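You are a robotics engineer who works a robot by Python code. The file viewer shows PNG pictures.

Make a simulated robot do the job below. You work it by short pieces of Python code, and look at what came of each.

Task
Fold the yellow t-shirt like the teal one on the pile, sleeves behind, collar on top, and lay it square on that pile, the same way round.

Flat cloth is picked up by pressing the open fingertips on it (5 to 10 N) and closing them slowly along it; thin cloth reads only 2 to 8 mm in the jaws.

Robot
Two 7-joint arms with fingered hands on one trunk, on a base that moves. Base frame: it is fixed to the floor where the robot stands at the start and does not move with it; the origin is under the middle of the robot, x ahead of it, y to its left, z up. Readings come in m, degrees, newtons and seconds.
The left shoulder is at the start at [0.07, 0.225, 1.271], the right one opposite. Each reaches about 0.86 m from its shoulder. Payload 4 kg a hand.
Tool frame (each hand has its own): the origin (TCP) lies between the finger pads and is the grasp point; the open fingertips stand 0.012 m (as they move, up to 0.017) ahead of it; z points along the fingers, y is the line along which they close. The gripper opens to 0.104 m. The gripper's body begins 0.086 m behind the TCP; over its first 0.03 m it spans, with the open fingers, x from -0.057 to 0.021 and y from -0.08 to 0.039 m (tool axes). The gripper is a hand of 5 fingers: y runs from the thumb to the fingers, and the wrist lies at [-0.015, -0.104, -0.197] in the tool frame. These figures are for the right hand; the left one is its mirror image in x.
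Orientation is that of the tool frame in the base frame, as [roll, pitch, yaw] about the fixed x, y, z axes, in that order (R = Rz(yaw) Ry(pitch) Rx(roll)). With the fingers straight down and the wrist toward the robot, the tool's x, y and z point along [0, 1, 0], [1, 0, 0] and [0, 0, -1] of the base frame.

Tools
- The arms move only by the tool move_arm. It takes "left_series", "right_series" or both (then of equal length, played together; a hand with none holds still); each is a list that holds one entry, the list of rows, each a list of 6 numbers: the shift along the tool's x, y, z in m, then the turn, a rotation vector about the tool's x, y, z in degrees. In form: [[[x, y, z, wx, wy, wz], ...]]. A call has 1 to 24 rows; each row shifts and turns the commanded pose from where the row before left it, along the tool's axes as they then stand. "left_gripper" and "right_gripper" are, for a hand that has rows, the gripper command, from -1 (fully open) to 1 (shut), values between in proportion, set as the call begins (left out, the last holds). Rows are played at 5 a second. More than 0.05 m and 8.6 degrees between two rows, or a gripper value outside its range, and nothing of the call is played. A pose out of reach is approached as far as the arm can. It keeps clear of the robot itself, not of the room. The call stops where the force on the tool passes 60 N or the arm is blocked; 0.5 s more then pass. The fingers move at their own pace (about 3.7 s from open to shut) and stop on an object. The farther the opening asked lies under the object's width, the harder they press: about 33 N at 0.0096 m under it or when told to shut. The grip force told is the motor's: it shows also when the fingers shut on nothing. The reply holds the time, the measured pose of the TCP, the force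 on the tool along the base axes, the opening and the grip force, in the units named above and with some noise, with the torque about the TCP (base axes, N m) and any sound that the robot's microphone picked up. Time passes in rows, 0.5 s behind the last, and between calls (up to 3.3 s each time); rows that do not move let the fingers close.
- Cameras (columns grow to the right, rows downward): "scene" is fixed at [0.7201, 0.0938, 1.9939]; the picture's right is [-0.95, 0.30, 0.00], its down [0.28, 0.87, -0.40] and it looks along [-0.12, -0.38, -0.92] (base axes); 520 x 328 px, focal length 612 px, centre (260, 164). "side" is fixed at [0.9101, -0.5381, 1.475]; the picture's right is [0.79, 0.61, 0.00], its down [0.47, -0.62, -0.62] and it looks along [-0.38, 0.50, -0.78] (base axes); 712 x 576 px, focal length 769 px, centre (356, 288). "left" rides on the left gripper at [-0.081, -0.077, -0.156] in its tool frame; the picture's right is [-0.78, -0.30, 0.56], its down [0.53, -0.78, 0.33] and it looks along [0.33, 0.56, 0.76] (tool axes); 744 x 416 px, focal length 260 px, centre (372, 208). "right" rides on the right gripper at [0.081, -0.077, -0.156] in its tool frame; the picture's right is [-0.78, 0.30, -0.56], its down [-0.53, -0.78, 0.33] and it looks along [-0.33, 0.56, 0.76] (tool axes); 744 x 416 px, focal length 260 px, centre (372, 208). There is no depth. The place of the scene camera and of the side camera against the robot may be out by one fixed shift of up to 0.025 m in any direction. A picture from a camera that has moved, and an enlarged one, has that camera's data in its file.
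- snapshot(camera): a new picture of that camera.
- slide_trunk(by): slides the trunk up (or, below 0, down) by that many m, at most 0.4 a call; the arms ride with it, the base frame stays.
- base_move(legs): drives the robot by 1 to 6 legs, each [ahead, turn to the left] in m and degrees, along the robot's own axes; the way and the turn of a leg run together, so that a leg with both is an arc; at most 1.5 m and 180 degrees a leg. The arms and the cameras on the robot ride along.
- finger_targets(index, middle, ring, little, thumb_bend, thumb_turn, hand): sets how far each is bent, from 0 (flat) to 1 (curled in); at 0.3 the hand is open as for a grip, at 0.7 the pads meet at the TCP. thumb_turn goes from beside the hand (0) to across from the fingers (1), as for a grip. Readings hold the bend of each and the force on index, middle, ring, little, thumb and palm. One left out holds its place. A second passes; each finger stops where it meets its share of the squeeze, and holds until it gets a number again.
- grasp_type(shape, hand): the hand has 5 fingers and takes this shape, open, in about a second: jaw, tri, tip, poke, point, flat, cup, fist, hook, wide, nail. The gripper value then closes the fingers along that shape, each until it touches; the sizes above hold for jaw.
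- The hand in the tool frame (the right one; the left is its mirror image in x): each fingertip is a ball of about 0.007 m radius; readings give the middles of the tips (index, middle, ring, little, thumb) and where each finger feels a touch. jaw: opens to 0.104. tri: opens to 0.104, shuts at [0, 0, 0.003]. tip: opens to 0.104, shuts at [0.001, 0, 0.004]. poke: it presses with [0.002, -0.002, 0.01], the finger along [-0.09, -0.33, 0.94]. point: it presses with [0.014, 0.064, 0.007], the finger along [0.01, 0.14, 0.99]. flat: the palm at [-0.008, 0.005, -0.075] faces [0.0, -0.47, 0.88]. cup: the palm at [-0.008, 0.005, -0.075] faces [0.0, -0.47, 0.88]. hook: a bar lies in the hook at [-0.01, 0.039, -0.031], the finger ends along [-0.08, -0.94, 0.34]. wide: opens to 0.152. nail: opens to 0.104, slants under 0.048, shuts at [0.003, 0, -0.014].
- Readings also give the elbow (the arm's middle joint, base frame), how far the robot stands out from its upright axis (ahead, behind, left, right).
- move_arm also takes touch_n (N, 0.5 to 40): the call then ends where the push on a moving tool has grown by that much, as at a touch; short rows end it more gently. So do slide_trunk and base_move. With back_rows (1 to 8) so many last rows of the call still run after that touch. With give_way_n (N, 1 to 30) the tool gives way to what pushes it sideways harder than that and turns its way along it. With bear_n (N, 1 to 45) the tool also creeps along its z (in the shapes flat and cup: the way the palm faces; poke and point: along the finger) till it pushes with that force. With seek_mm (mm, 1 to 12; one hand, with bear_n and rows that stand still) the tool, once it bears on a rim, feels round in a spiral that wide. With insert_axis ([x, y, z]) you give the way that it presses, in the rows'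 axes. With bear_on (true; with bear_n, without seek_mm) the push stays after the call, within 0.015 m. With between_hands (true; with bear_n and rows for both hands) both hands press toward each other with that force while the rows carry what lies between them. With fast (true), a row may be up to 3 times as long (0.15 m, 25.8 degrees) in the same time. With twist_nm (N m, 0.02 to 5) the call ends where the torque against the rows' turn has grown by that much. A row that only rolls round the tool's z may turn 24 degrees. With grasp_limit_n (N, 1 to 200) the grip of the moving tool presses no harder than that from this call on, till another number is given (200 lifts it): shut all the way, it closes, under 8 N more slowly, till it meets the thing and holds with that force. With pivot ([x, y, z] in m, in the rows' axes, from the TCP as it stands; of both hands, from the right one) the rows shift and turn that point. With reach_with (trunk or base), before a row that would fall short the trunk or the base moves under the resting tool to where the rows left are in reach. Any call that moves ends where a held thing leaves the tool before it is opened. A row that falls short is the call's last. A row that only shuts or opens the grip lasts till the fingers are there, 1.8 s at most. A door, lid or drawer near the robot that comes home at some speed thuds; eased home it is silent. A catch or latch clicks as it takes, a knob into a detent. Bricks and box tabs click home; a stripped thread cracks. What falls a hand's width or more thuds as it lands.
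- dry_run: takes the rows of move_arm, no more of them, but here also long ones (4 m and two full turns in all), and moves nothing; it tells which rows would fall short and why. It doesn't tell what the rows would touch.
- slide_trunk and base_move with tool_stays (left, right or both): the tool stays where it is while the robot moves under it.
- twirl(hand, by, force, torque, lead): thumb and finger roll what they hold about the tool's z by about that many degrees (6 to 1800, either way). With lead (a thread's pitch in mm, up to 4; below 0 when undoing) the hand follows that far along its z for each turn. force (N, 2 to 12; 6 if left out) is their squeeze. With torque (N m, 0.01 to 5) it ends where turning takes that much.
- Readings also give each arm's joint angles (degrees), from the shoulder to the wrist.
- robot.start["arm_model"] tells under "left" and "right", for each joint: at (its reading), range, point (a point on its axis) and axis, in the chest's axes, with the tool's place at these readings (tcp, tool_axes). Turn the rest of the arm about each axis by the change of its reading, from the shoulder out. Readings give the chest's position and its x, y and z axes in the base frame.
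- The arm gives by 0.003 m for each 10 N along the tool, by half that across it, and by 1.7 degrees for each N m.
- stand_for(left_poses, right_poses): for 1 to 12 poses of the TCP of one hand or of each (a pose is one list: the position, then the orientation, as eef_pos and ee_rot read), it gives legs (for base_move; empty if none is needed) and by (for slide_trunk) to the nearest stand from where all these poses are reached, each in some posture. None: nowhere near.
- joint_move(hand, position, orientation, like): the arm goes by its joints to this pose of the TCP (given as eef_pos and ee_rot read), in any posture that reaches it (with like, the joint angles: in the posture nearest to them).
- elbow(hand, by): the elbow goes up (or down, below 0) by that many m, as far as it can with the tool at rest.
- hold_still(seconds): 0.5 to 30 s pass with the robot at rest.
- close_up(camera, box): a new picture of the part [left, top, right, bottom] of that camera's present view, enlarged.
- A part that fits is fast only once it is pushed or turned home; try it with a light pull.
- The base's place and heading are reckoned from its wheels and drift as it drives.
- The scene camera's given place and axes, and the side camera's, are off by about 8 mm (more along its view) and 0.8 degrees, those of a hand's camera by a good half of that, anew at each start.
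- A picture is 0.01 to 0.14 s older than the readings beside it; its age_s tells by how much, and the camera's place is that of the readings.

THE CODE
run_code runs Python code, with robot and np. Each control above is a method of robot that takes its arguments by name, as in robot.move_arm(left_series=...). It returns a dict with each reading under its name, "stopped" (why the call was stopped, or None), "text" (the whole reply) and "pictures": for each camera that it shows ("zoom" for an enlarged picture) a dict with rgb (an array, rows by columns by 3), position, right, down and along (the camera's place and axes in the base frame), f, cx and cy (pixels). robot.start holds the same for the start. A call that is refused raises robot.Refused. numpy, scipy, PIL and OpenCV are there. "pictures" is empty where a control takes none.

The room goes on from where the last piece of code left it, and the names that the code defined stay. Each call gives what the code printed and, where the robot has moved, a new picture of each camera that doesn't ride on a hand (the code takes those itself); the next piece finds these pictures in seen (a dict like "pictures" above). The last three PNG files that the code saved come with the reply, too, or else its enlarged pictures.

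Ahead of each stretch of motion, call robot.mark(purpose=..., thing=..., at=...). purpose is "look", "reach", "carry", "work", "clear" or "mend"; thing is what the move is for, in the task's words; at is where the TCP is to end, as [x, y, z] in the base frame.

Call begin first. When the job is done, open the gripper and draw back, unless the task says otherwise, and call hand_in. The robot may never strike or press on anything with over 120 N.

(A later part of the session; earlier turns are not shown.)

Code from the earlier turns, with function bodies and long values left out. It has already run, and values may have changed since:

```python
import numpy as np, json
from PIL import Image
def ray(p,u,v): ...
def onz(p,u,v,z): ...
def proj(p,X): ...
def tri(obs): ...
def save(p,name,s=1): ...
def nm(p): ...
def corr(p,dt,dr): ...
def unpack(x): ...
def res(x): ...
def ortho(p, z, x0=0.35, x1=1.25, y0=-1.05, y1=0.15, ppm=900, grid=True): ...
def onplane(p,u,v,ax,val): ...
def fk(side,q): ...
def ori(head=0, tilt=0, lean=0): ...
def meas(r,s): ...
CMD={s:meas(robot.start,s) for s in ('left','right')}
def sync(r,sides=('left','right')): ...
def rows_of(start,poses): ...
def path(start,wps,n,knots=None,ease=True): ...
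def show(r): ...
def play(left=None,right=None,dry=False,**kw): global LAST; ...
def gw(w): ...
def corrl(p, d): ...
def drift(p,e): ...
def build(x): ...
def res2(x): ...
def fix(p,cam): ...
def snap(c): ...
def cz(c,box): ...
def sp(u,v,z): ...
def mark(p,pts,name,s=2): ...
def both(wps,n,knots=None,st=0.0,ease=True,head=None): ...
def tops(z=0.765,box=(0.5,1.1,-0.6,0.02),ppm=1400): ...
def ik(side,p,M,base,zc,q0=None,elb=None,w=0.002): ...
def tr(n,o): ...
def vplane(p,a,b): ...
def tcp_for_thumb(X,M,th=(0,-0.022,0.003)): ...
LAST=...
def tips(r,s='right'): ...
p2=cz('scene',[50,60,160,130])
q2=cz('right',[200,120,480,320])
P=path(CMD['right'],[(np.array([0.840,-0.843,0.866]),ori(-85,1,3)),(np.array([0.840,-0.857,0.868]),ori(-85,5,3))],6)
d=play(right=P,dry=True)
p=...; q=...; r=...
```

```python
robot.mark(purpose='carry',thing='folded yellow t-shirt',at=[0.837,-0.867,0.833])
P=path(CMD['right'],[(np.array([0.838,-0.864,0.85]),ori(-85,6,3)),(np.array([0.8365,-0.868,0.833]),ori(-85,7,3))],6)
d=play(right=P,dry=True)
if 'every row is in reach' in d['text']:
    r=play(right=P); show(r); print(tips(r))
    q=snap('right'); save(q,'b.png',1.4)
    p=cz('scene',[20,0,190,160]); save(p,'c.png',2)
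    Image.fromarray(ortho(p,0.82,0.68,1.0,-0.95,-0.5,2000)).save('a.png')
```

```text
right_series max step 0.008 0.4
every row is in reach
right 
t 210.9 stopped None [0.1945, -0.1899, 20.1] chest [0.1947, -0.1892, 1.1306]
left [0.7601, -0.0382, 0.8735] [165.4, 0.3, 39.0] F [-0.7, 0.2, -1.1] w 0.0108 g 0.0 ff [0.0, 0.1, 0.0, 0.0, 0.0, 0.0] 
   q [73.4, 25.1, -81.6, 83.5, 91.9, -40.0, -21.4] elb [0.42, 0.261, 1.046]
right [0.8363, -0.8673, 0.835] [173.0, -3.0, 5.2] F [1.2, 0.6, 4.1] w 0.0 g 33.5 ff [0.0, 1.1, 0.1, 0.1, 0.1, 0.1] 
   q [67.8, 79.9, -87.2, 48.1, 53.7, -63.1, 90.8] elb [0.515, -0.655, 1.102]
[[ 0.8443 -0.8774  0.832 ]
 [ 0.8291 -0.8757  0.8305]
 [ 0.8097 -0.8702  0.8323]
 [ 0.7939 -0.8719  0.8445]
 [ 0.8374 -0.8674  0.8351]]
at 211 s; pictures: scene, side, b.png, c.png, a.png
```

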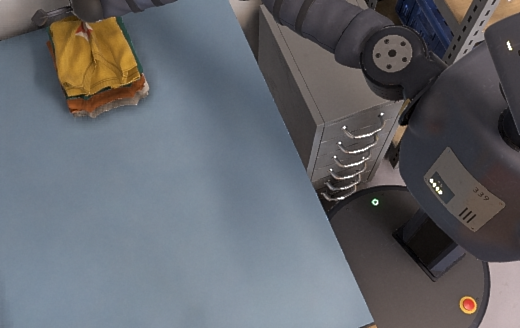

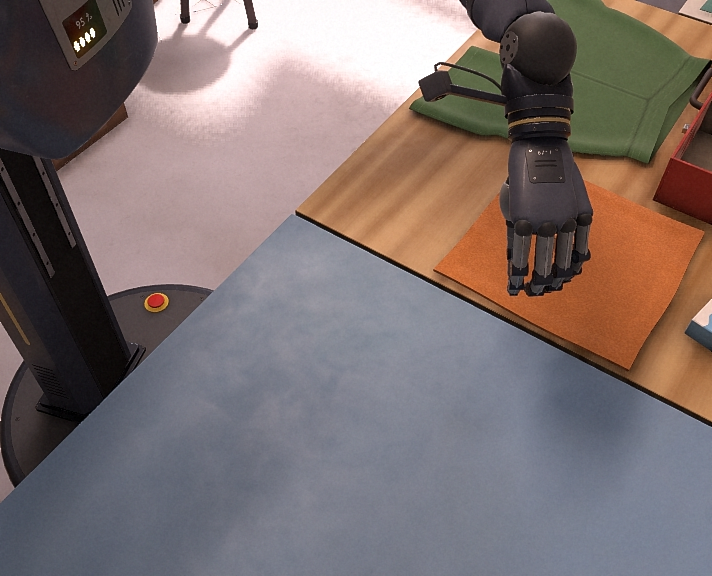

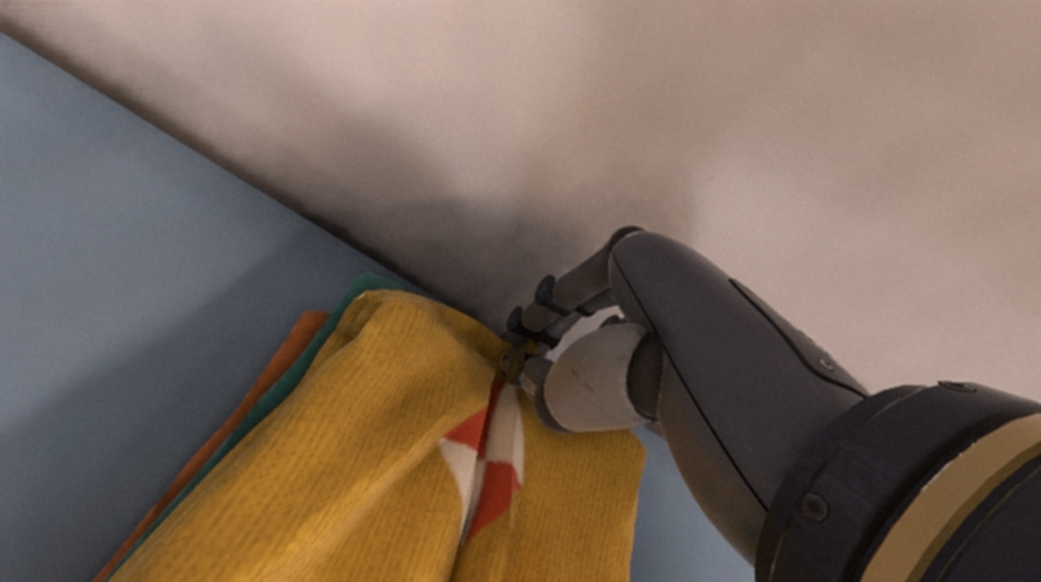

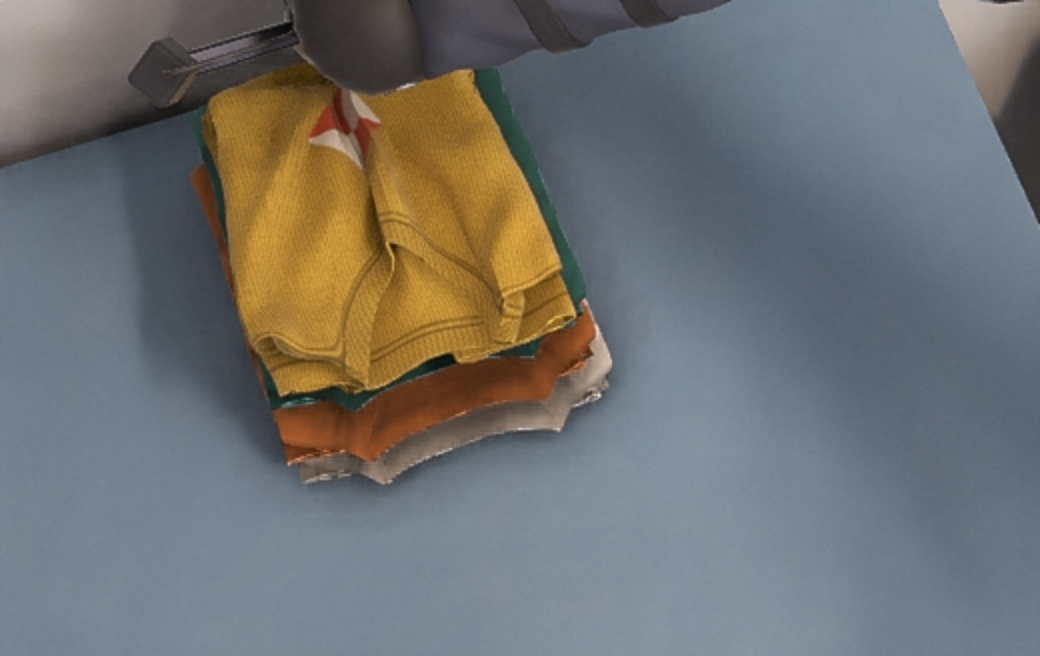

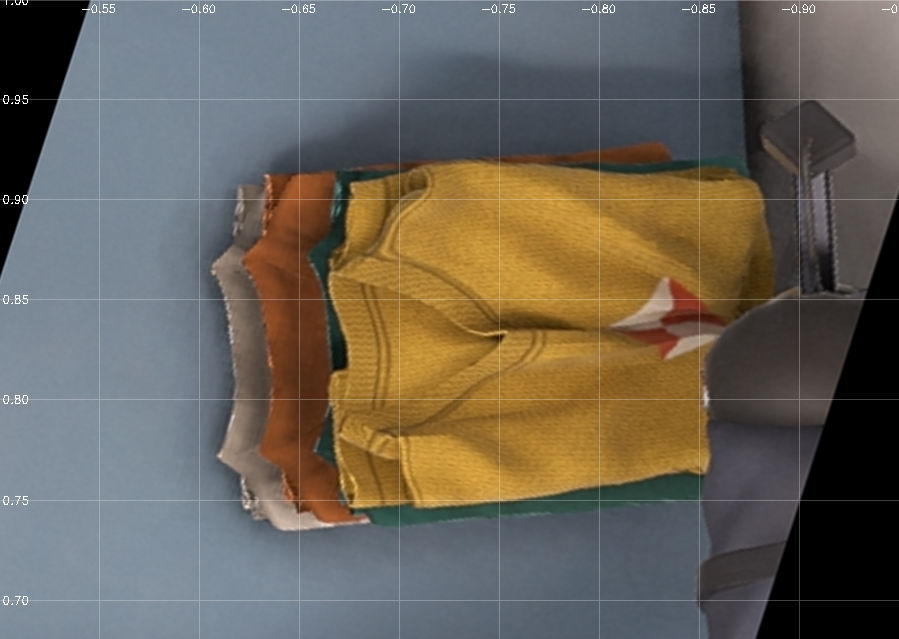

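```python
robot.mark(purpose='clear',thing='folded yellow t-shirt',at=[0.80,-0.80,0.93])
p0=CMD['right'][0].copy()
P=[(p0+[0,0.001,0.004],ori(-85,8,3)),(p0+[0,0.001,0.006],ori(-85,9,3)),(p0+[0,0.001,0.007],ori(-85,10,3))]
P+=path(P[-1],[(p0+[0,0.002,0.035],ori(-85,10,3)),(p0+[-0.003,0.012,0.06],ori(-84,8,3))],6)
d=play(right=P,dry=True)
if 'every row is in reach' in d['text']:
    r=play(right=P,right_gripper=gw(0.02)); show(r); print(tips(r))
    q=snap('right'); save(q,'b.png',1.4)
    p=cz('scene',[20,0,190,160]); save(p,'c.png',2)
    Image.fromarray(ortho(p,0.83,0.68,1.0,-0.95,-0.5,2000)).save('a.png')
```

```text
right_series max step 0.011 1.0
every row is in reach
right 
t 213.6 stopped None [0.1945, -0.1899, 20.1] chest [0.195, -0.19, 1.1305]
left [0.7603, -0.0389, 0.8734] [165.4, 0.3, 39.0] F [-0.6, 0.7, -1.1] w 0.0108 g 0.1 ff [0.0, 0.1, 0.1, 0.1, 0.0, 0.0] 
   q [73.4, 25.0, -81.6, 83.5, 91.9, -40.0, -21.4] elb [0.42, 0.261, 1.046]
right [0.8336, -0.856, 0.8929] [171.8, -2.9, 5.7] F [1.3, -0.6, 0.1] w 0.0198 g 0.1 ff [0.0, 0.1, 0.0, 0.1, 0.0, 0.0] 
   q [73.3, 84.8, -82.9, 57.7, 48.1, -72.4, 89.0] elb [0.495, -0.668, 1.119]
[[ 0.8409 -0.8726  0.8919]
 [ 0.8251 -0.8748  0.8904]
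 [ 0.8067 -0.8755  0.8943]
 [ 0.7925 -0.8782  0.9048]
 [ 0.8326 -0.8387  0.8875]]
at 214 s; pictures: scene, side, b.png, c.png, a.png
```

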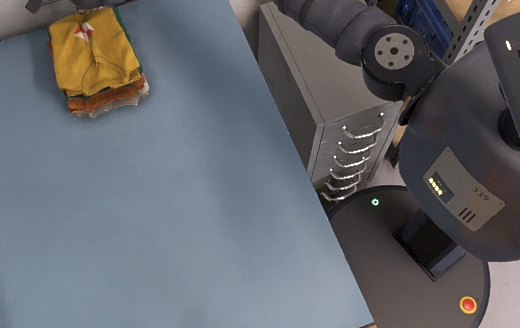

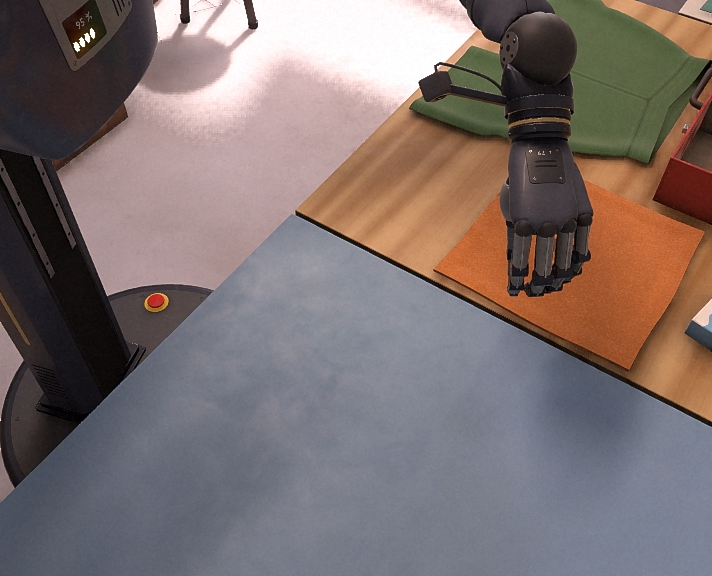

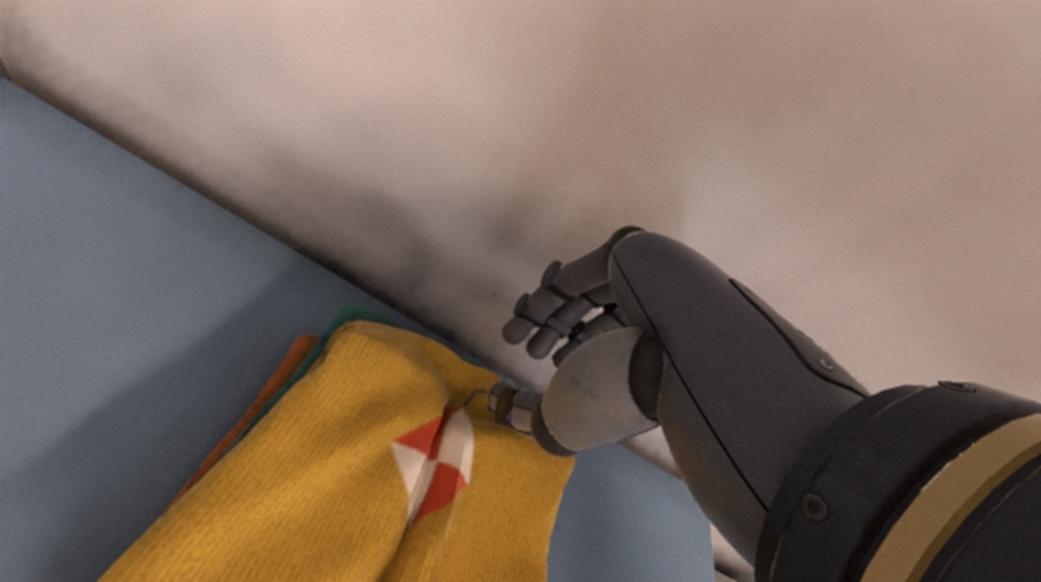

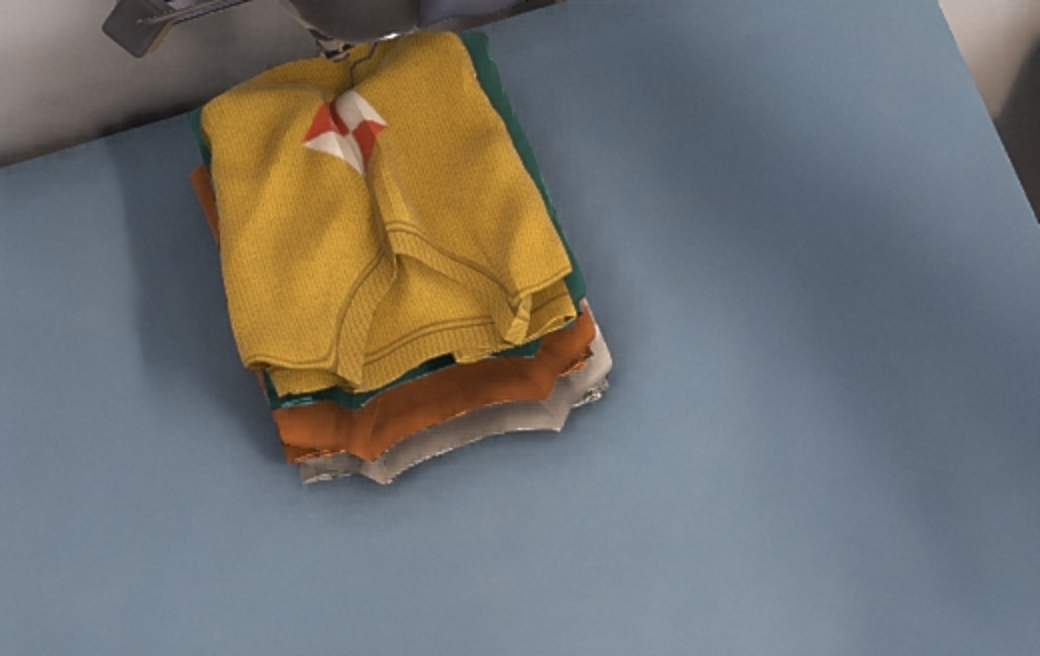

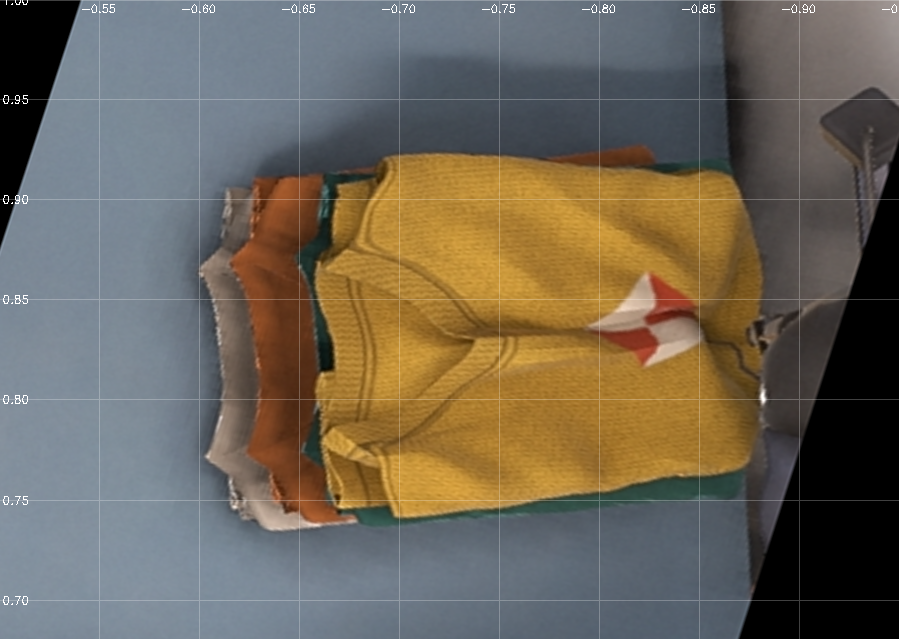

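```python
robot.mark(purpose='clear',thing='folded yellow t-shirt',at=[0.79,-0.74,0.935])
qa=snap('right')
P=path(CMD['right'],[(np.array([0.815,-0.81,0.925]),ori(-75,6,2)),(np.array([0.785,-0.755,0.935]),ori(-55,3,0))],9)
d=play(right=P,dry=True)
if 'every row is in reach' in d['text']:
    r=play(right=P); show(r); print(tips(r))
    q=snap('right'); save(q,'b.png',1.4)
    p=cz('scene',[20,0,190,160]); save(p,'c.png',2)
    Image.fromarray(ortho(q,0.84,0.68,1.0,-0.95,-0.5,2000)).save('a.png')
```

```text
right_series max step 0.017 4.9
every row is in reach
right 
t 215.9 stopped None [0.1945, -0.1899, 20.1] chest [0.1953, -0.19, 1.1303]
left [0.7605, -0.0389, 0.8732] [165.5, 0.3, 39.0] F [0.0, 0.6, -0.9] w 0.0108 g 0.0 ff [0.1, 0.0, 0.0, 0.0, 0.1, 0.1] 
   q [73.4, 25.1, -81.6, 83.5, 91.9, -40.0, -21.4] elb [0.42, 0.261, 1.046]
right [0.7855, -0.7544, 0.935] [176.9, 0.3, 35.1] F [0.0, 0.6, 0.9] w 0.0198 g 0.2 ff [0.0, 0.0, 0.1, 0.0, 0.0, 0.0] 
   q [79.1, 103.0, -82.5, 92.8, 54.3, -71.7, 72.1] elb [0.399, -0.702, 1.143]
[[ 0.7999 -0.7652  0.9322]
 [ 0.7871 -0.7748  0.9315]
 [ 0.7719 -0.7847  0.9365]
 [ 0.7619 -0.7944  0.9477]
 [ 0.7756 -0.7397  0.9311]]
at 216 s; pictures: scene, side, b.png, c.png, a.png
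```

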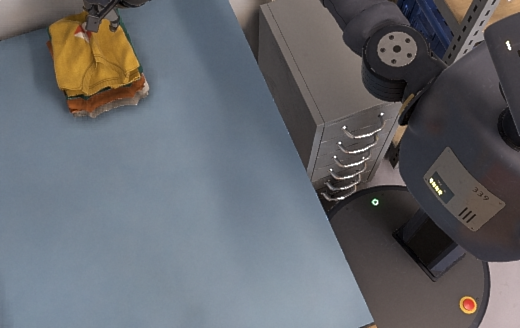

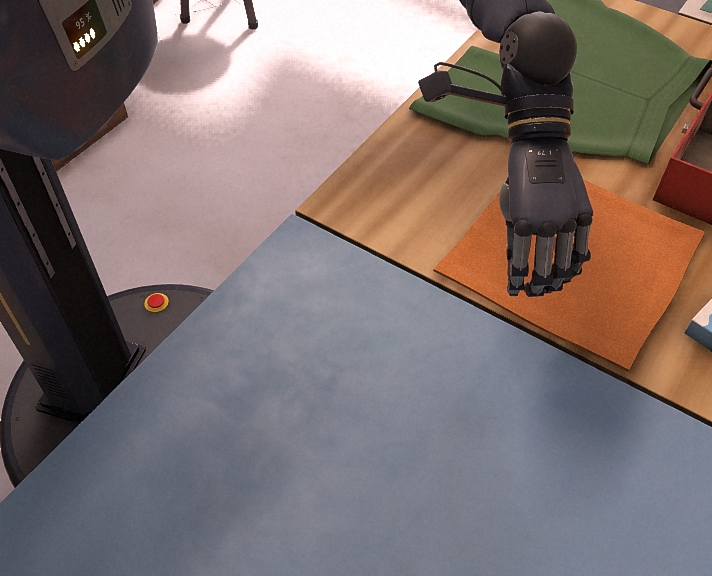

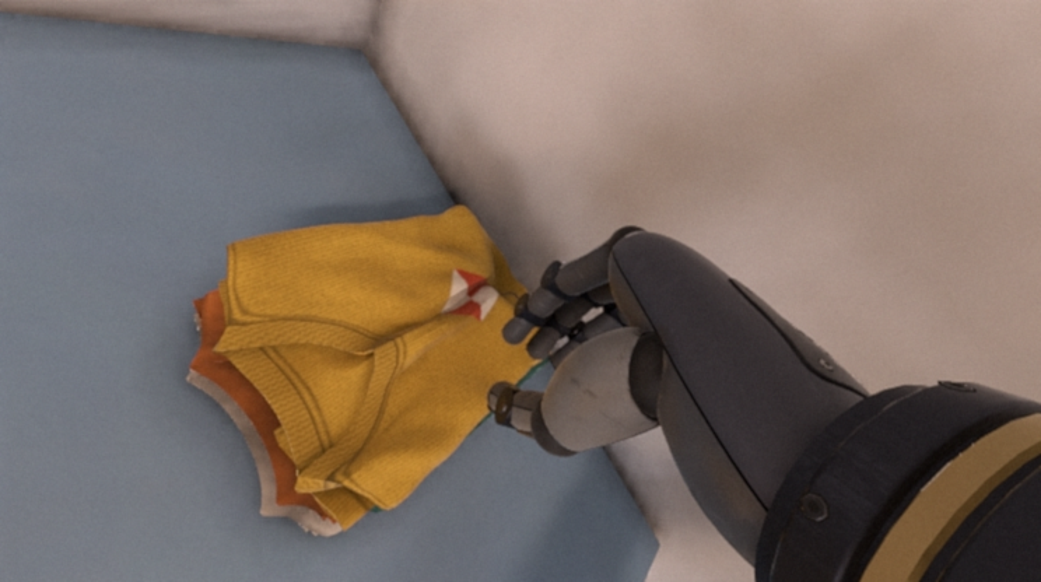

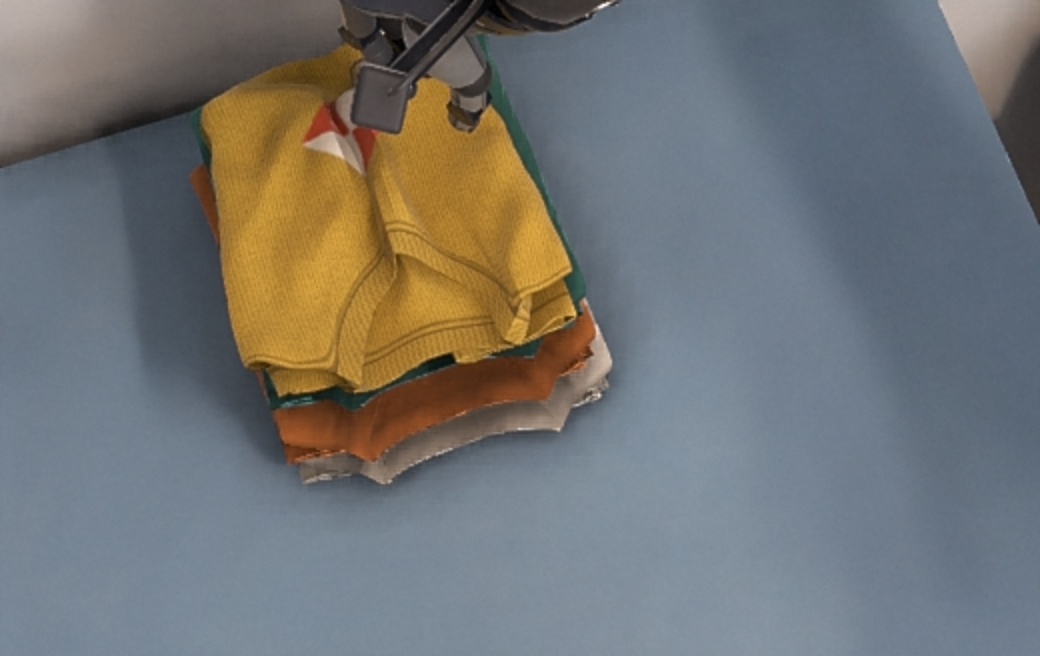

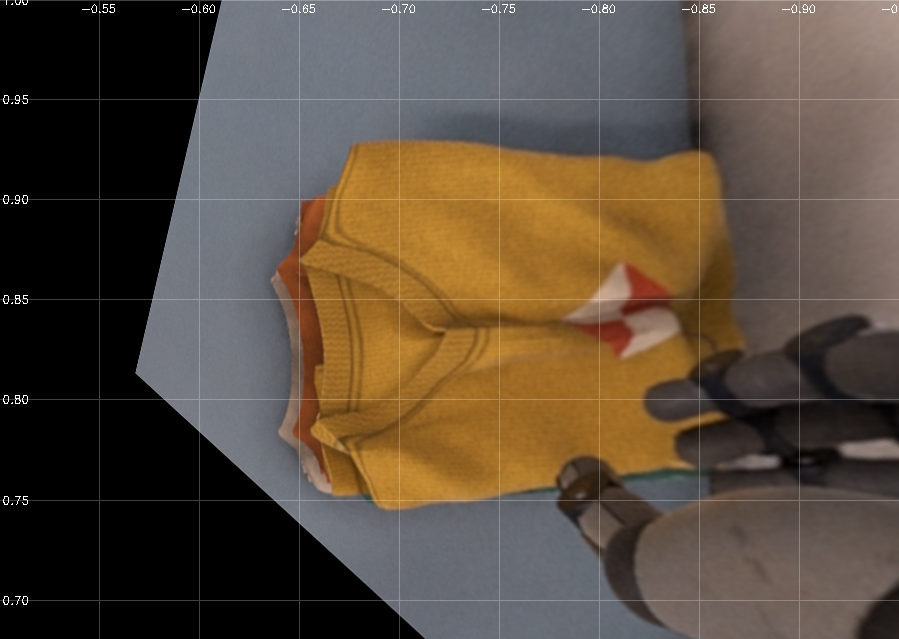

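```python
qz=cz('right',[120,120,420,400]); 
pz=cz('scene',[40,0,160,120])
save(qz,'a.png',2); save(pz,'b.png',3)
print(qz['rgb'].shape,pz['rgb'].shape)
F={'V':((373,352),(397,255)),'kiteTop':((442,311),(364,175)),'kite+x':((455,269),(303,143)),'sh+x':((227,245),(247,364)),'sh-x':((388,510),(571,271)),'tip+x':((214,350),(358,388)),'tip-x':((296,488),(520,343)),'hem-x':((343,530),(578,320)),'corner+x':((463,206),(202,106)),'greytip':((187,378),(386,484)),'greytip2':((262,516),(560,431))}
for k,(a,b) in F.items():
    X,e=tri([(q,a[0]/1.4,a[1]/1.4),(p,b[0]/2,b[1]/2)]); print(k,X.round(4),np.round(e,1).tolist())
```

```text
(416, 744, 3) (328, 520, 3)
V [ 0.8293 -0.7142  0.8619] [[0.8, 2.7], [-2.3, 0.2]]
kiteTop [ 0.8339 -0.76    0.8753] [[0.1, 2.4], [-2.2, -0.4]]
kite+x [ 0.8567 -0.7769  0.8894] [[0.4, -0.5], [0.4, 0.5]]
sh+x [ 0.9152 -0.6716  0.8635] [[-0.3, 0.9], [-0.7, -0.3]]
sh-x [ 0.744  -0.6911  0.8372] [[2.4, 1.4], [-1.5, 1.6]]
tip+x [ 0.8661 -0.6491  0.8493] [[0.2, 2.0], [-1.5, -0.1]]
tip-x [ 0.7819 -0.6569  0.836 ] [[2.9, 3.4], [-2.8, 1.5]]
hem-x [ 0.7479 -0.6689  0.8241] [[2.2, 1.5], [-1.5, 1.3]]
corner+x [ 0.9048 -0.8223  0.8789] [[2.5, -0.9], [0.5, 2.8]]
greytip [ 0.8738 -0.6353  0.7721] [[0.5, 2.7], [-2.3, 0.0]]
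greytip2 [ 0.7747 -0.6405  0.7665] [[1.0, 1.2], [-1.1, 0.6]]
at 216 s; pictures: a.png, b.png
```

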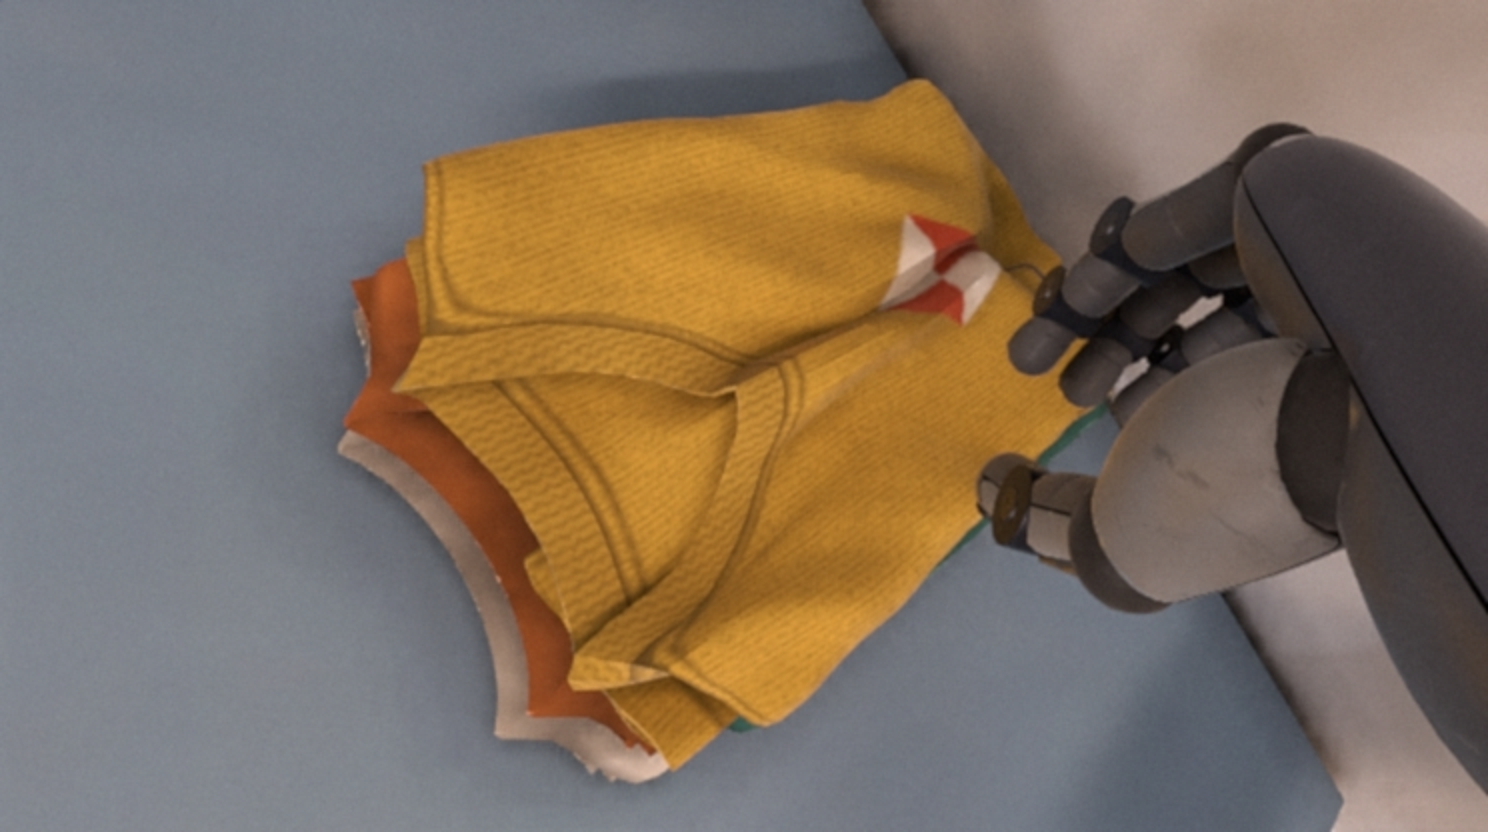

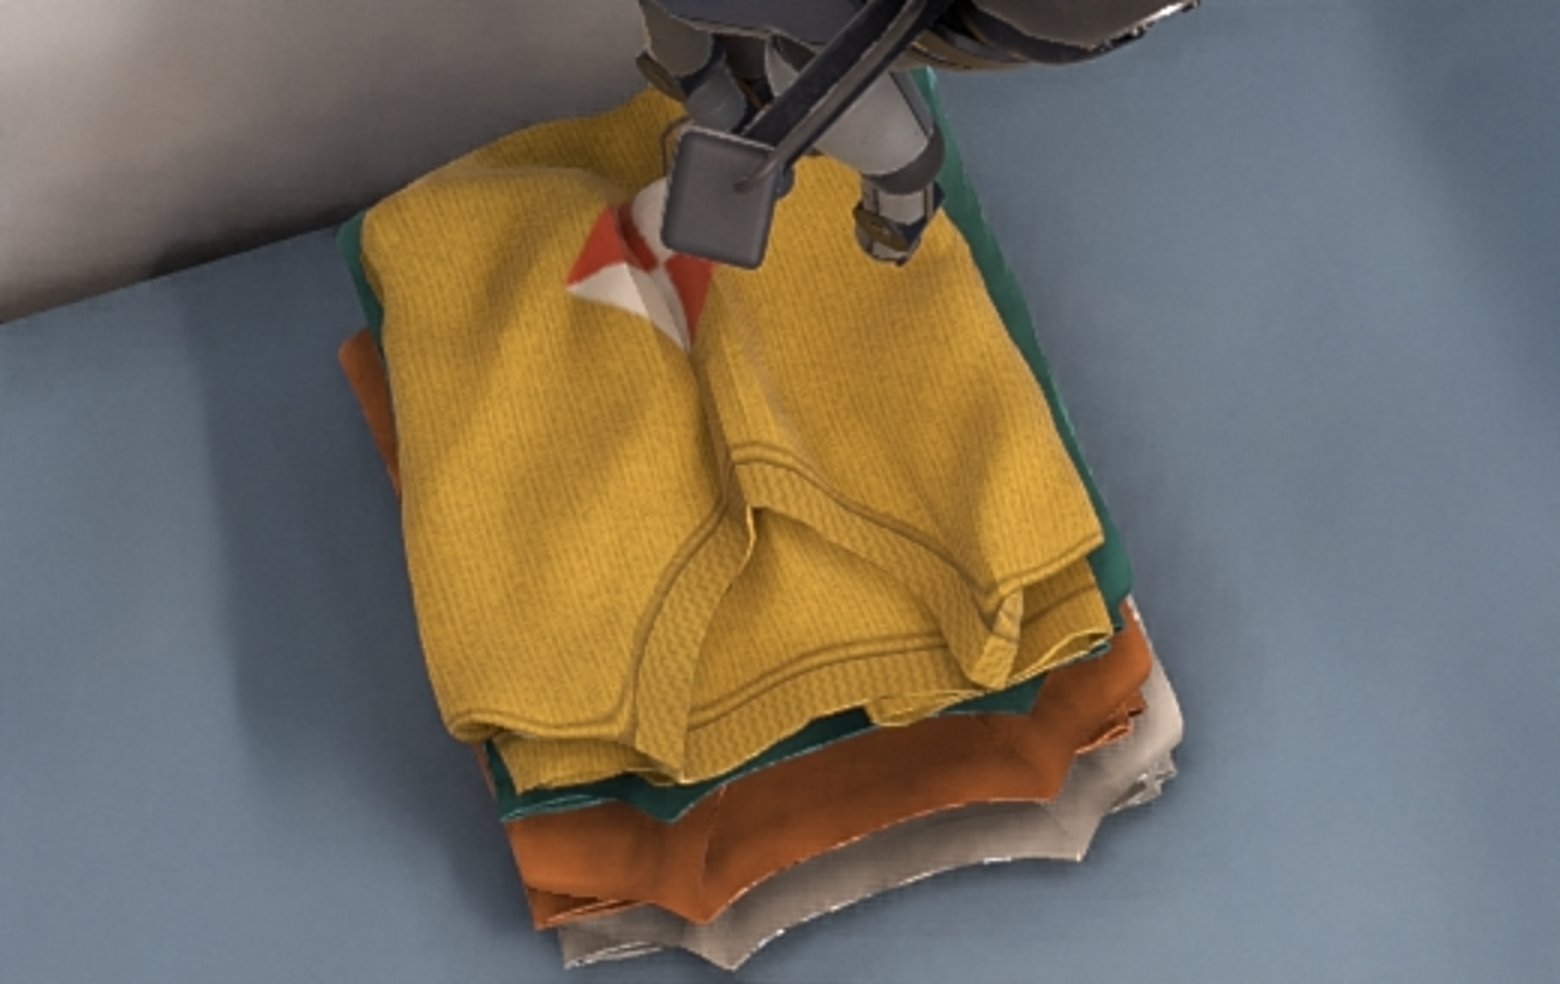

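```python
F={'kiteTop':((442,311),(409,525)),'kite+x':((455,269),(392,441)),'kite-x':((481,321),(470,481)),'kitemid':((469,294),(434,459)),'corner+x':((463,206),(349,322))}
for k,(a,b) in F.items():
    X,e=tri([(q,a[0]/1.4,a[1]/1.4),(qa,b[0]/1.4,b[1]/1.4)]); print(k,X.round(4),np.round(e,1).tolist())
print(q['position'],qa['position'])
ims=[np.hstack([ortho(qa,z,0.72,0.96,-0.90,-0.70,2000),ortho(q,z,0.72,0.96,-0.90,-0.70,2000)]) for z in (0.85,0.87)]
Image.fromarray(np.vstack(ims)).save('a.png')
```

```text
kiteTop [ 0.8398 -0.7781  0.8473] [[0.4, 0.1], [-0.8, 0.4]]
kite+x [ 0.8662 -0.8041  0.8508] [[0.4, 0.1], [-0.7, 0.3]]
kite-x [ 0.8198 -0.8064  0.8464] [[1.1, 0.2], [-1.7, 0.9]]
kitemid [ 0.8433 -0.8064  0.8491] [[0.9, 0.2], [-1.5, 0.7]]
corner+x [ 0.917  -0.8429  0.8518] [[0.5, 0.2], [-1.0, 0.3]]
[ 0.80512621 -0.63653432  1.08514239] [ 0.89890854 -0.75047599  1.03932301]
at 216 s; pictures: a.png
```

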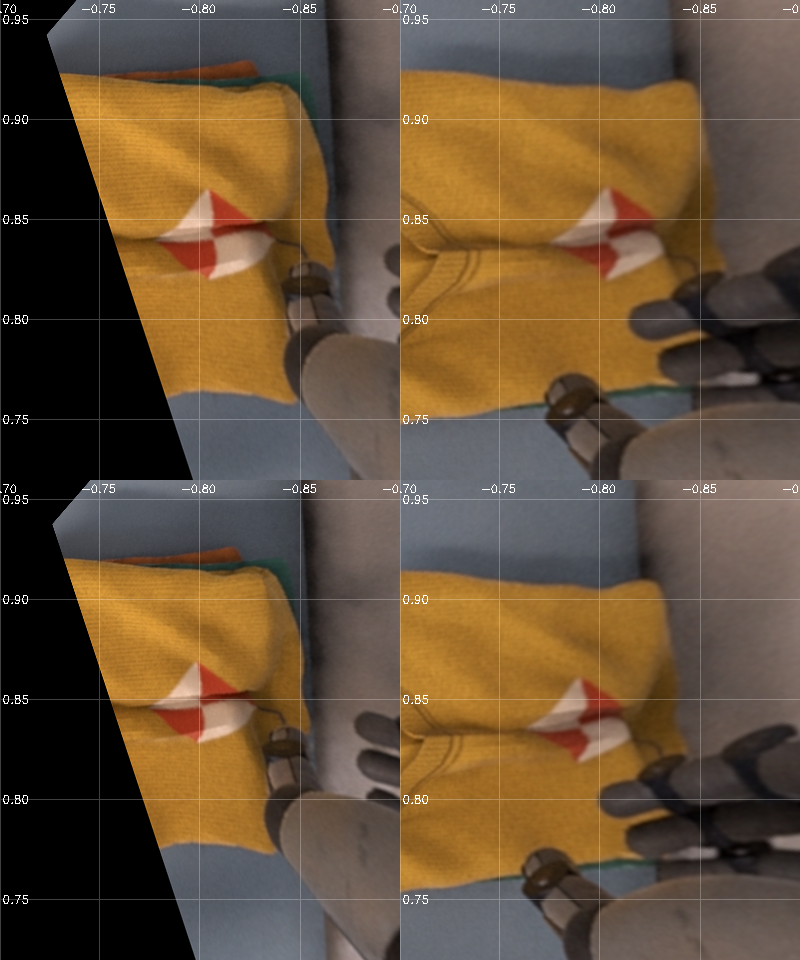

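```python
for hd,tl,ln in [(0,3,4),(-10,3,4),(-20,3,3)]:
    Mx=ori(hd,tl,ln)
    P=path(CMD['right'],[(np.array([0.825,-0.748,0.895]),ori(hd-8,tl,ln)),(np.array([0.834,-0.746,0.868]),Mx),(np.array([0.834,-0.746,0.843]),Mx)],12,knots=[0,6,9,12])
    d=play(right=P,dry=True)
    print(hd, Mx.round(2)[:,2], d['text'][:600])
    try: print(ik('right',P[-1][0],Mx,[0.1945,-0.19,20.1],1.13,LAST['right_joint angles']))
    except Exception as e: print('ik',e)
print(robot.start['arm_model']['right'] if isinstance(robot.start['arm_model']['right'],str) else [j.get('range') for j in robot.start['arm_model']['right']['joints']] if 'joints' in robot.start['arm_model']['right'] else robot.start['arm_model']['right'])
```

```text
right_series max step 0.012 9.8
every row is in reach
right 
0 [ 0.05  0.07 -1.  ] every row is in reach
right fingertips at the last pose, as now bent (base frame): [[0.852, -0.74, 0.84], [0.852, -0.756, 0.839], [0.851, -0.774, 0.842], [0.853, -0.79, 0.853], [0.817, -0.745, 0.839]]
(array([ 71.29646262,  96.01410209, -94.06777572,  65.64460248,
       121.95199132, -33.07677031, -24.29314301]), np.float64(3.3627703470473586e-05), array([ 0.43712673, -0.69228952,  1.13365458]))
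right_series max step 0.012 7.7
every row is in reach
right 
-10 [ 0.06  0.06 -1.  ] every row is in reach
right fingertips at the last pose, as now bent (base frame): [[0.852, -0.743, 0.84], [0.849, -0.759, 0.839], [0.846, -0.776, 0.842], [0.845, -0.792, 0.853], [0.817, -0.742, 0.839]]
(array([ 64.93944312,  97.49000431, -88.55835321,  71.4128242 ,
       104.70631075, -28.90037274,   0.90425278]), np.float64(2.2381298090541588e-05), array([ 0.43097091, -0.69402114,  1.14056117]))
right_series max step 0.012 5.6
every row is in reach
right 
-20 [ 0.07  0.03 -1.  ] every row is in reach
right fingertips at the last pose, as now bent (base frame): [[0.853, -0.746, 0.84], [0.847, -0.762, 0.839], [0.841, -0.778, 0.842], [0.837, -0.793, 0.853], [0.818, -0.739, 0.839]]
(array([ 57.58143308,  98.03360005, -81.87069814,  76.3365984 ,
        83.32692225, -29.62043086,  29.78445107]), np.float64(1.0520187179832404e-05), array([ 0.43082601, -0.69379218,  1.14689177]))
{'at': [-32.08, 49.01, 42.32, 139.27, 56.96, -81.1, 16.7], 'range': [[-66.0, 170.0], [-23.0, 147.0], [-147.0, 147.0], [2.0, 144.0], [-164.0, 164.0], [-115.0, 115.0], [-172.0, 172.0]], 'point': [[0.0698, -0.1548, 0.0001], [0.0698, -0.2248, 0.0001], [0.0354, -0.2996, -0.0549], [-0.0272, -0.4828, -0.1825], [0.0661, -0.4712, -0.145], [0.245, -0.4113, -0.051], [0.2781, -0.4113, -0.0949]], 'axis': [[0.0, -1.0, 0.0001], [-0.8474, 0.0001, 0.5309], [-0.3482, -0.7549, -0.5557], [-0.2741, -0.4849, 0.8305], [0.8488, 0.2839, 0.446], [0.2295, -0.9578, 0.173], [0.6018, -0.0001, -0.7986]], 'slides': [False, False, False, False, False, False, False], 'tcp': [0.3495, -0.3963, -0.2482], 'tool_axes': [[0.0, 1.0, 0.0], [1.0, 0.0, 0.0], [0.0, 0.0, -1.0]]}
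at 216 s; pictures: scene, side
```

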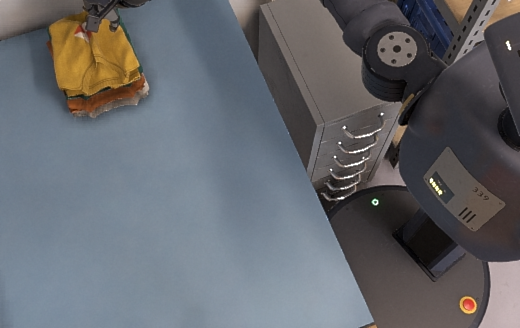

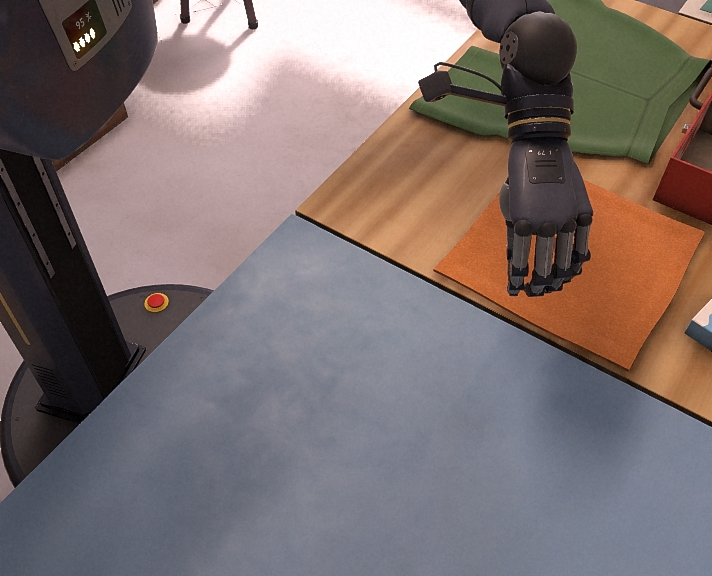

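```python
robot.mark(purpose='reach',thing='crease in the yellow t-shirt',at=[0.833,-0.743,0.843])
Mx=ori(-4,2,0)
P=path(CMD['right'],[(np.array([0.822,-0.746,0.895]),ori(-15,2,0)),(np.array([0.833,-0.743,0.866]),Mx),(np.array([0.833,-0.743,0.843]),Mx)],14,knots=[0,6.5,10,14])
d=play(right=P,dry=True)
if 'every row is in reach' in d['text']:
    r=play(right=P,right_gripper=gw(0.026)); show(r); print(tips(r))
    q=snap('right'); save(q,'b.png',1.4)
    p=cz('scene',[20,0,190,160]); save(p,'c.png',2)
```

```text
right_series max step 0.012 7.5
every row is in reach
right 
t 218.9 stopped None [0.1945, -0.1899, 20.1] chest [0.1949, -0.1896, 1.1304]
left [0.7603, -0.0385, 0.8734] [165.4, 0.3, 39.0] F [0.2, 0.8, -1.2] w 0.0108 g 0.1 ff [0.0, 0.0, 0.1, 0.0, 0.0, 0.0] 
   q [73.4, 25.1, -81.6, 83.5, 91.9, -40.0, -21.4] elb [0.42, 0.261, 1.046]
right [0.8341, -0.7427, 0.8448] [178.0, -0.1, 85.9] F [1.0, 0.4, 5.3] w 0.0248 g 0.1 ff [0.1, 0.1, 0.1, 0.0, 0.0, 0.0] 
   q [75.3, 97.0, -95.7, 71.3, 102.1, -32.6, -5.4] elb [0.432, -0.694, 1.134]
[[ 0.8552 -0.738   0.8415]
 [ 0.8538 -0.7552  0.8417]
 [ 0.8524 -0.772   0.8454]
 [ 0.8531 -0.787   0.8577]
 [ 0.8127 -0.7418  0.8409]]
at 219 s; pictures: scene, side, b.png, c.png
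```

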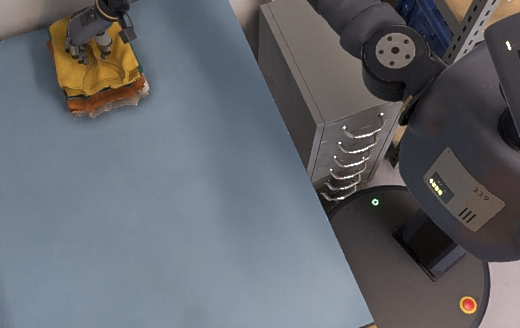

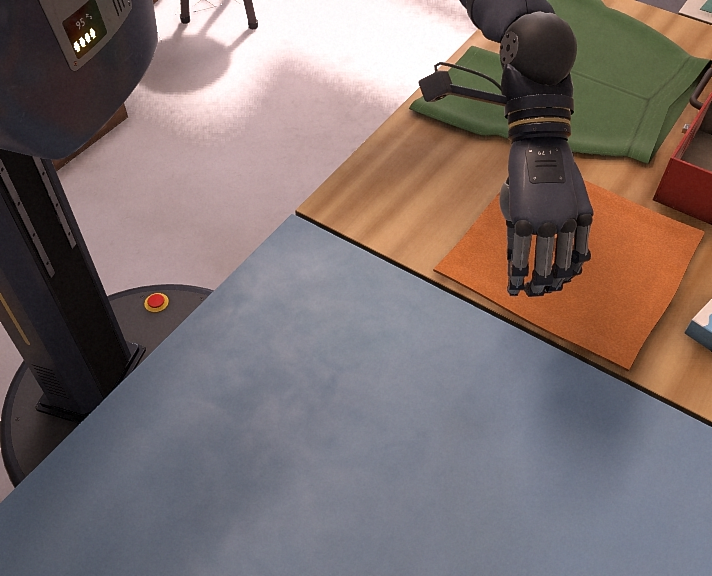

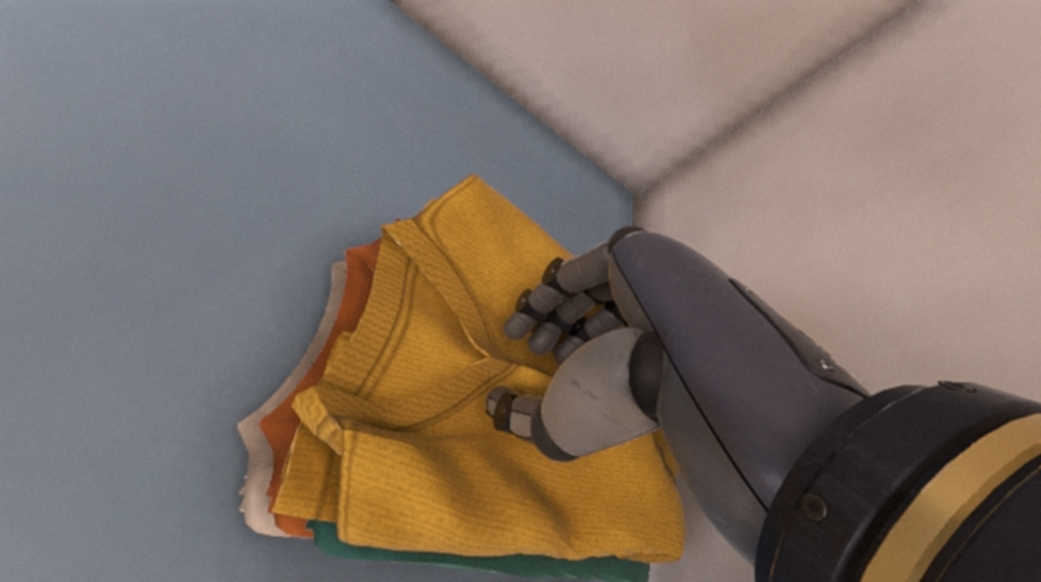

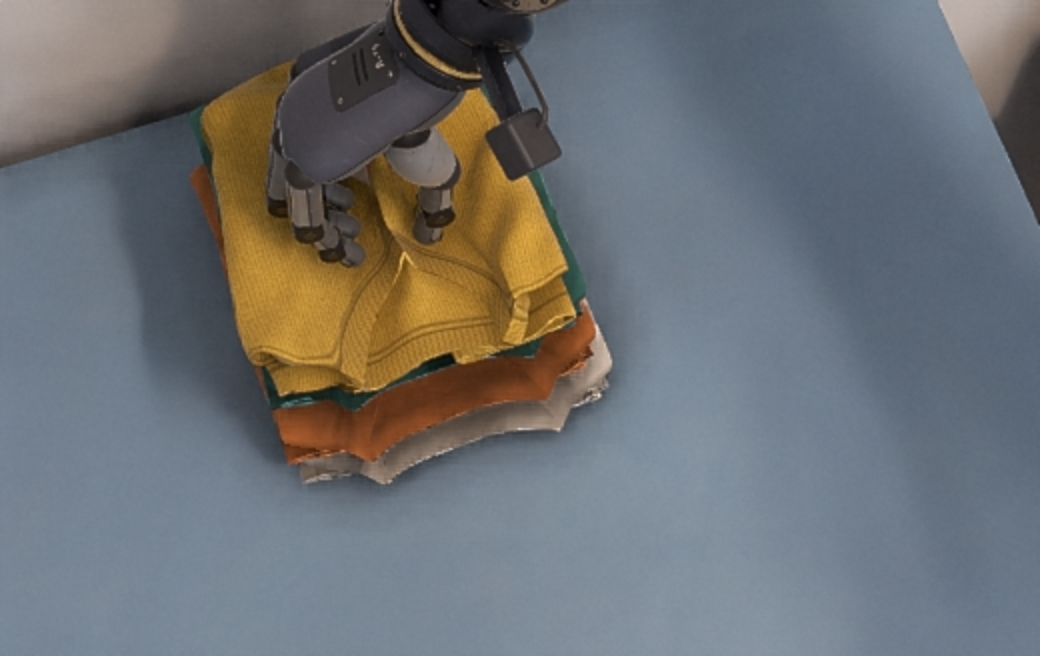

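```python
robot.mark(purpose='work',thing='crease in the yellow t-shirt',at=[0.832,-0.738,0.845])
P=path(CMD['right'],[(np.array([0.832,-0.739,0.8445]),Mx)],3)
r=play(right=P,right_gripper=gw(0.044)); show(r); print(tips(r))
q=snap('right'); save(q,'b.png',1.4)
p=cz('scene',[20,0,190,160]); save(p,'c.png',2)
```

```text
t 220.0 stopped None [0.1945, -0.1899, 20.1] chest [0.1947, -0.1897, 1.1303]
left [0.7601, -0.0388, 0.8735] [165.4, 0.3, 39.0] F [0.0, 0.7, -1.1] w 0.0108 g 0.1 ff [0.1, 0.1, 0.1, 0.0, 0.0, 0.0] 
   q [73.4, 25.1, -81.6, 83.5, 91.9, -40.0, -21.4] elb [0.42, 0.261, 1.046]
right [0.832, -0.7393, 0.8448] [178.1, 0.0, 85.9] F [0.2, 0.2, 3.5] w 0.0434 g 18.1 ff [0.0, 0.0, 0.0, 0.0, 0.1, 0.0] 
   q [75.1, 97.4, -95.3, 72.6, 100.6, -32.5, -3.7] elb [0.43, -0.695, 1.134]
[[ 0.8609 -0.736   0.842 ]
 [ 0.8618 -0.7524  0.8432]
 [ 0.8582 -0.7693  0.8454]
 [ 0.8571 -0.7844  0.8579]
 [ 0.8088 -0.7376  0.8421]]
at 221 s; pictures: scene, side, b.png, c.png
```

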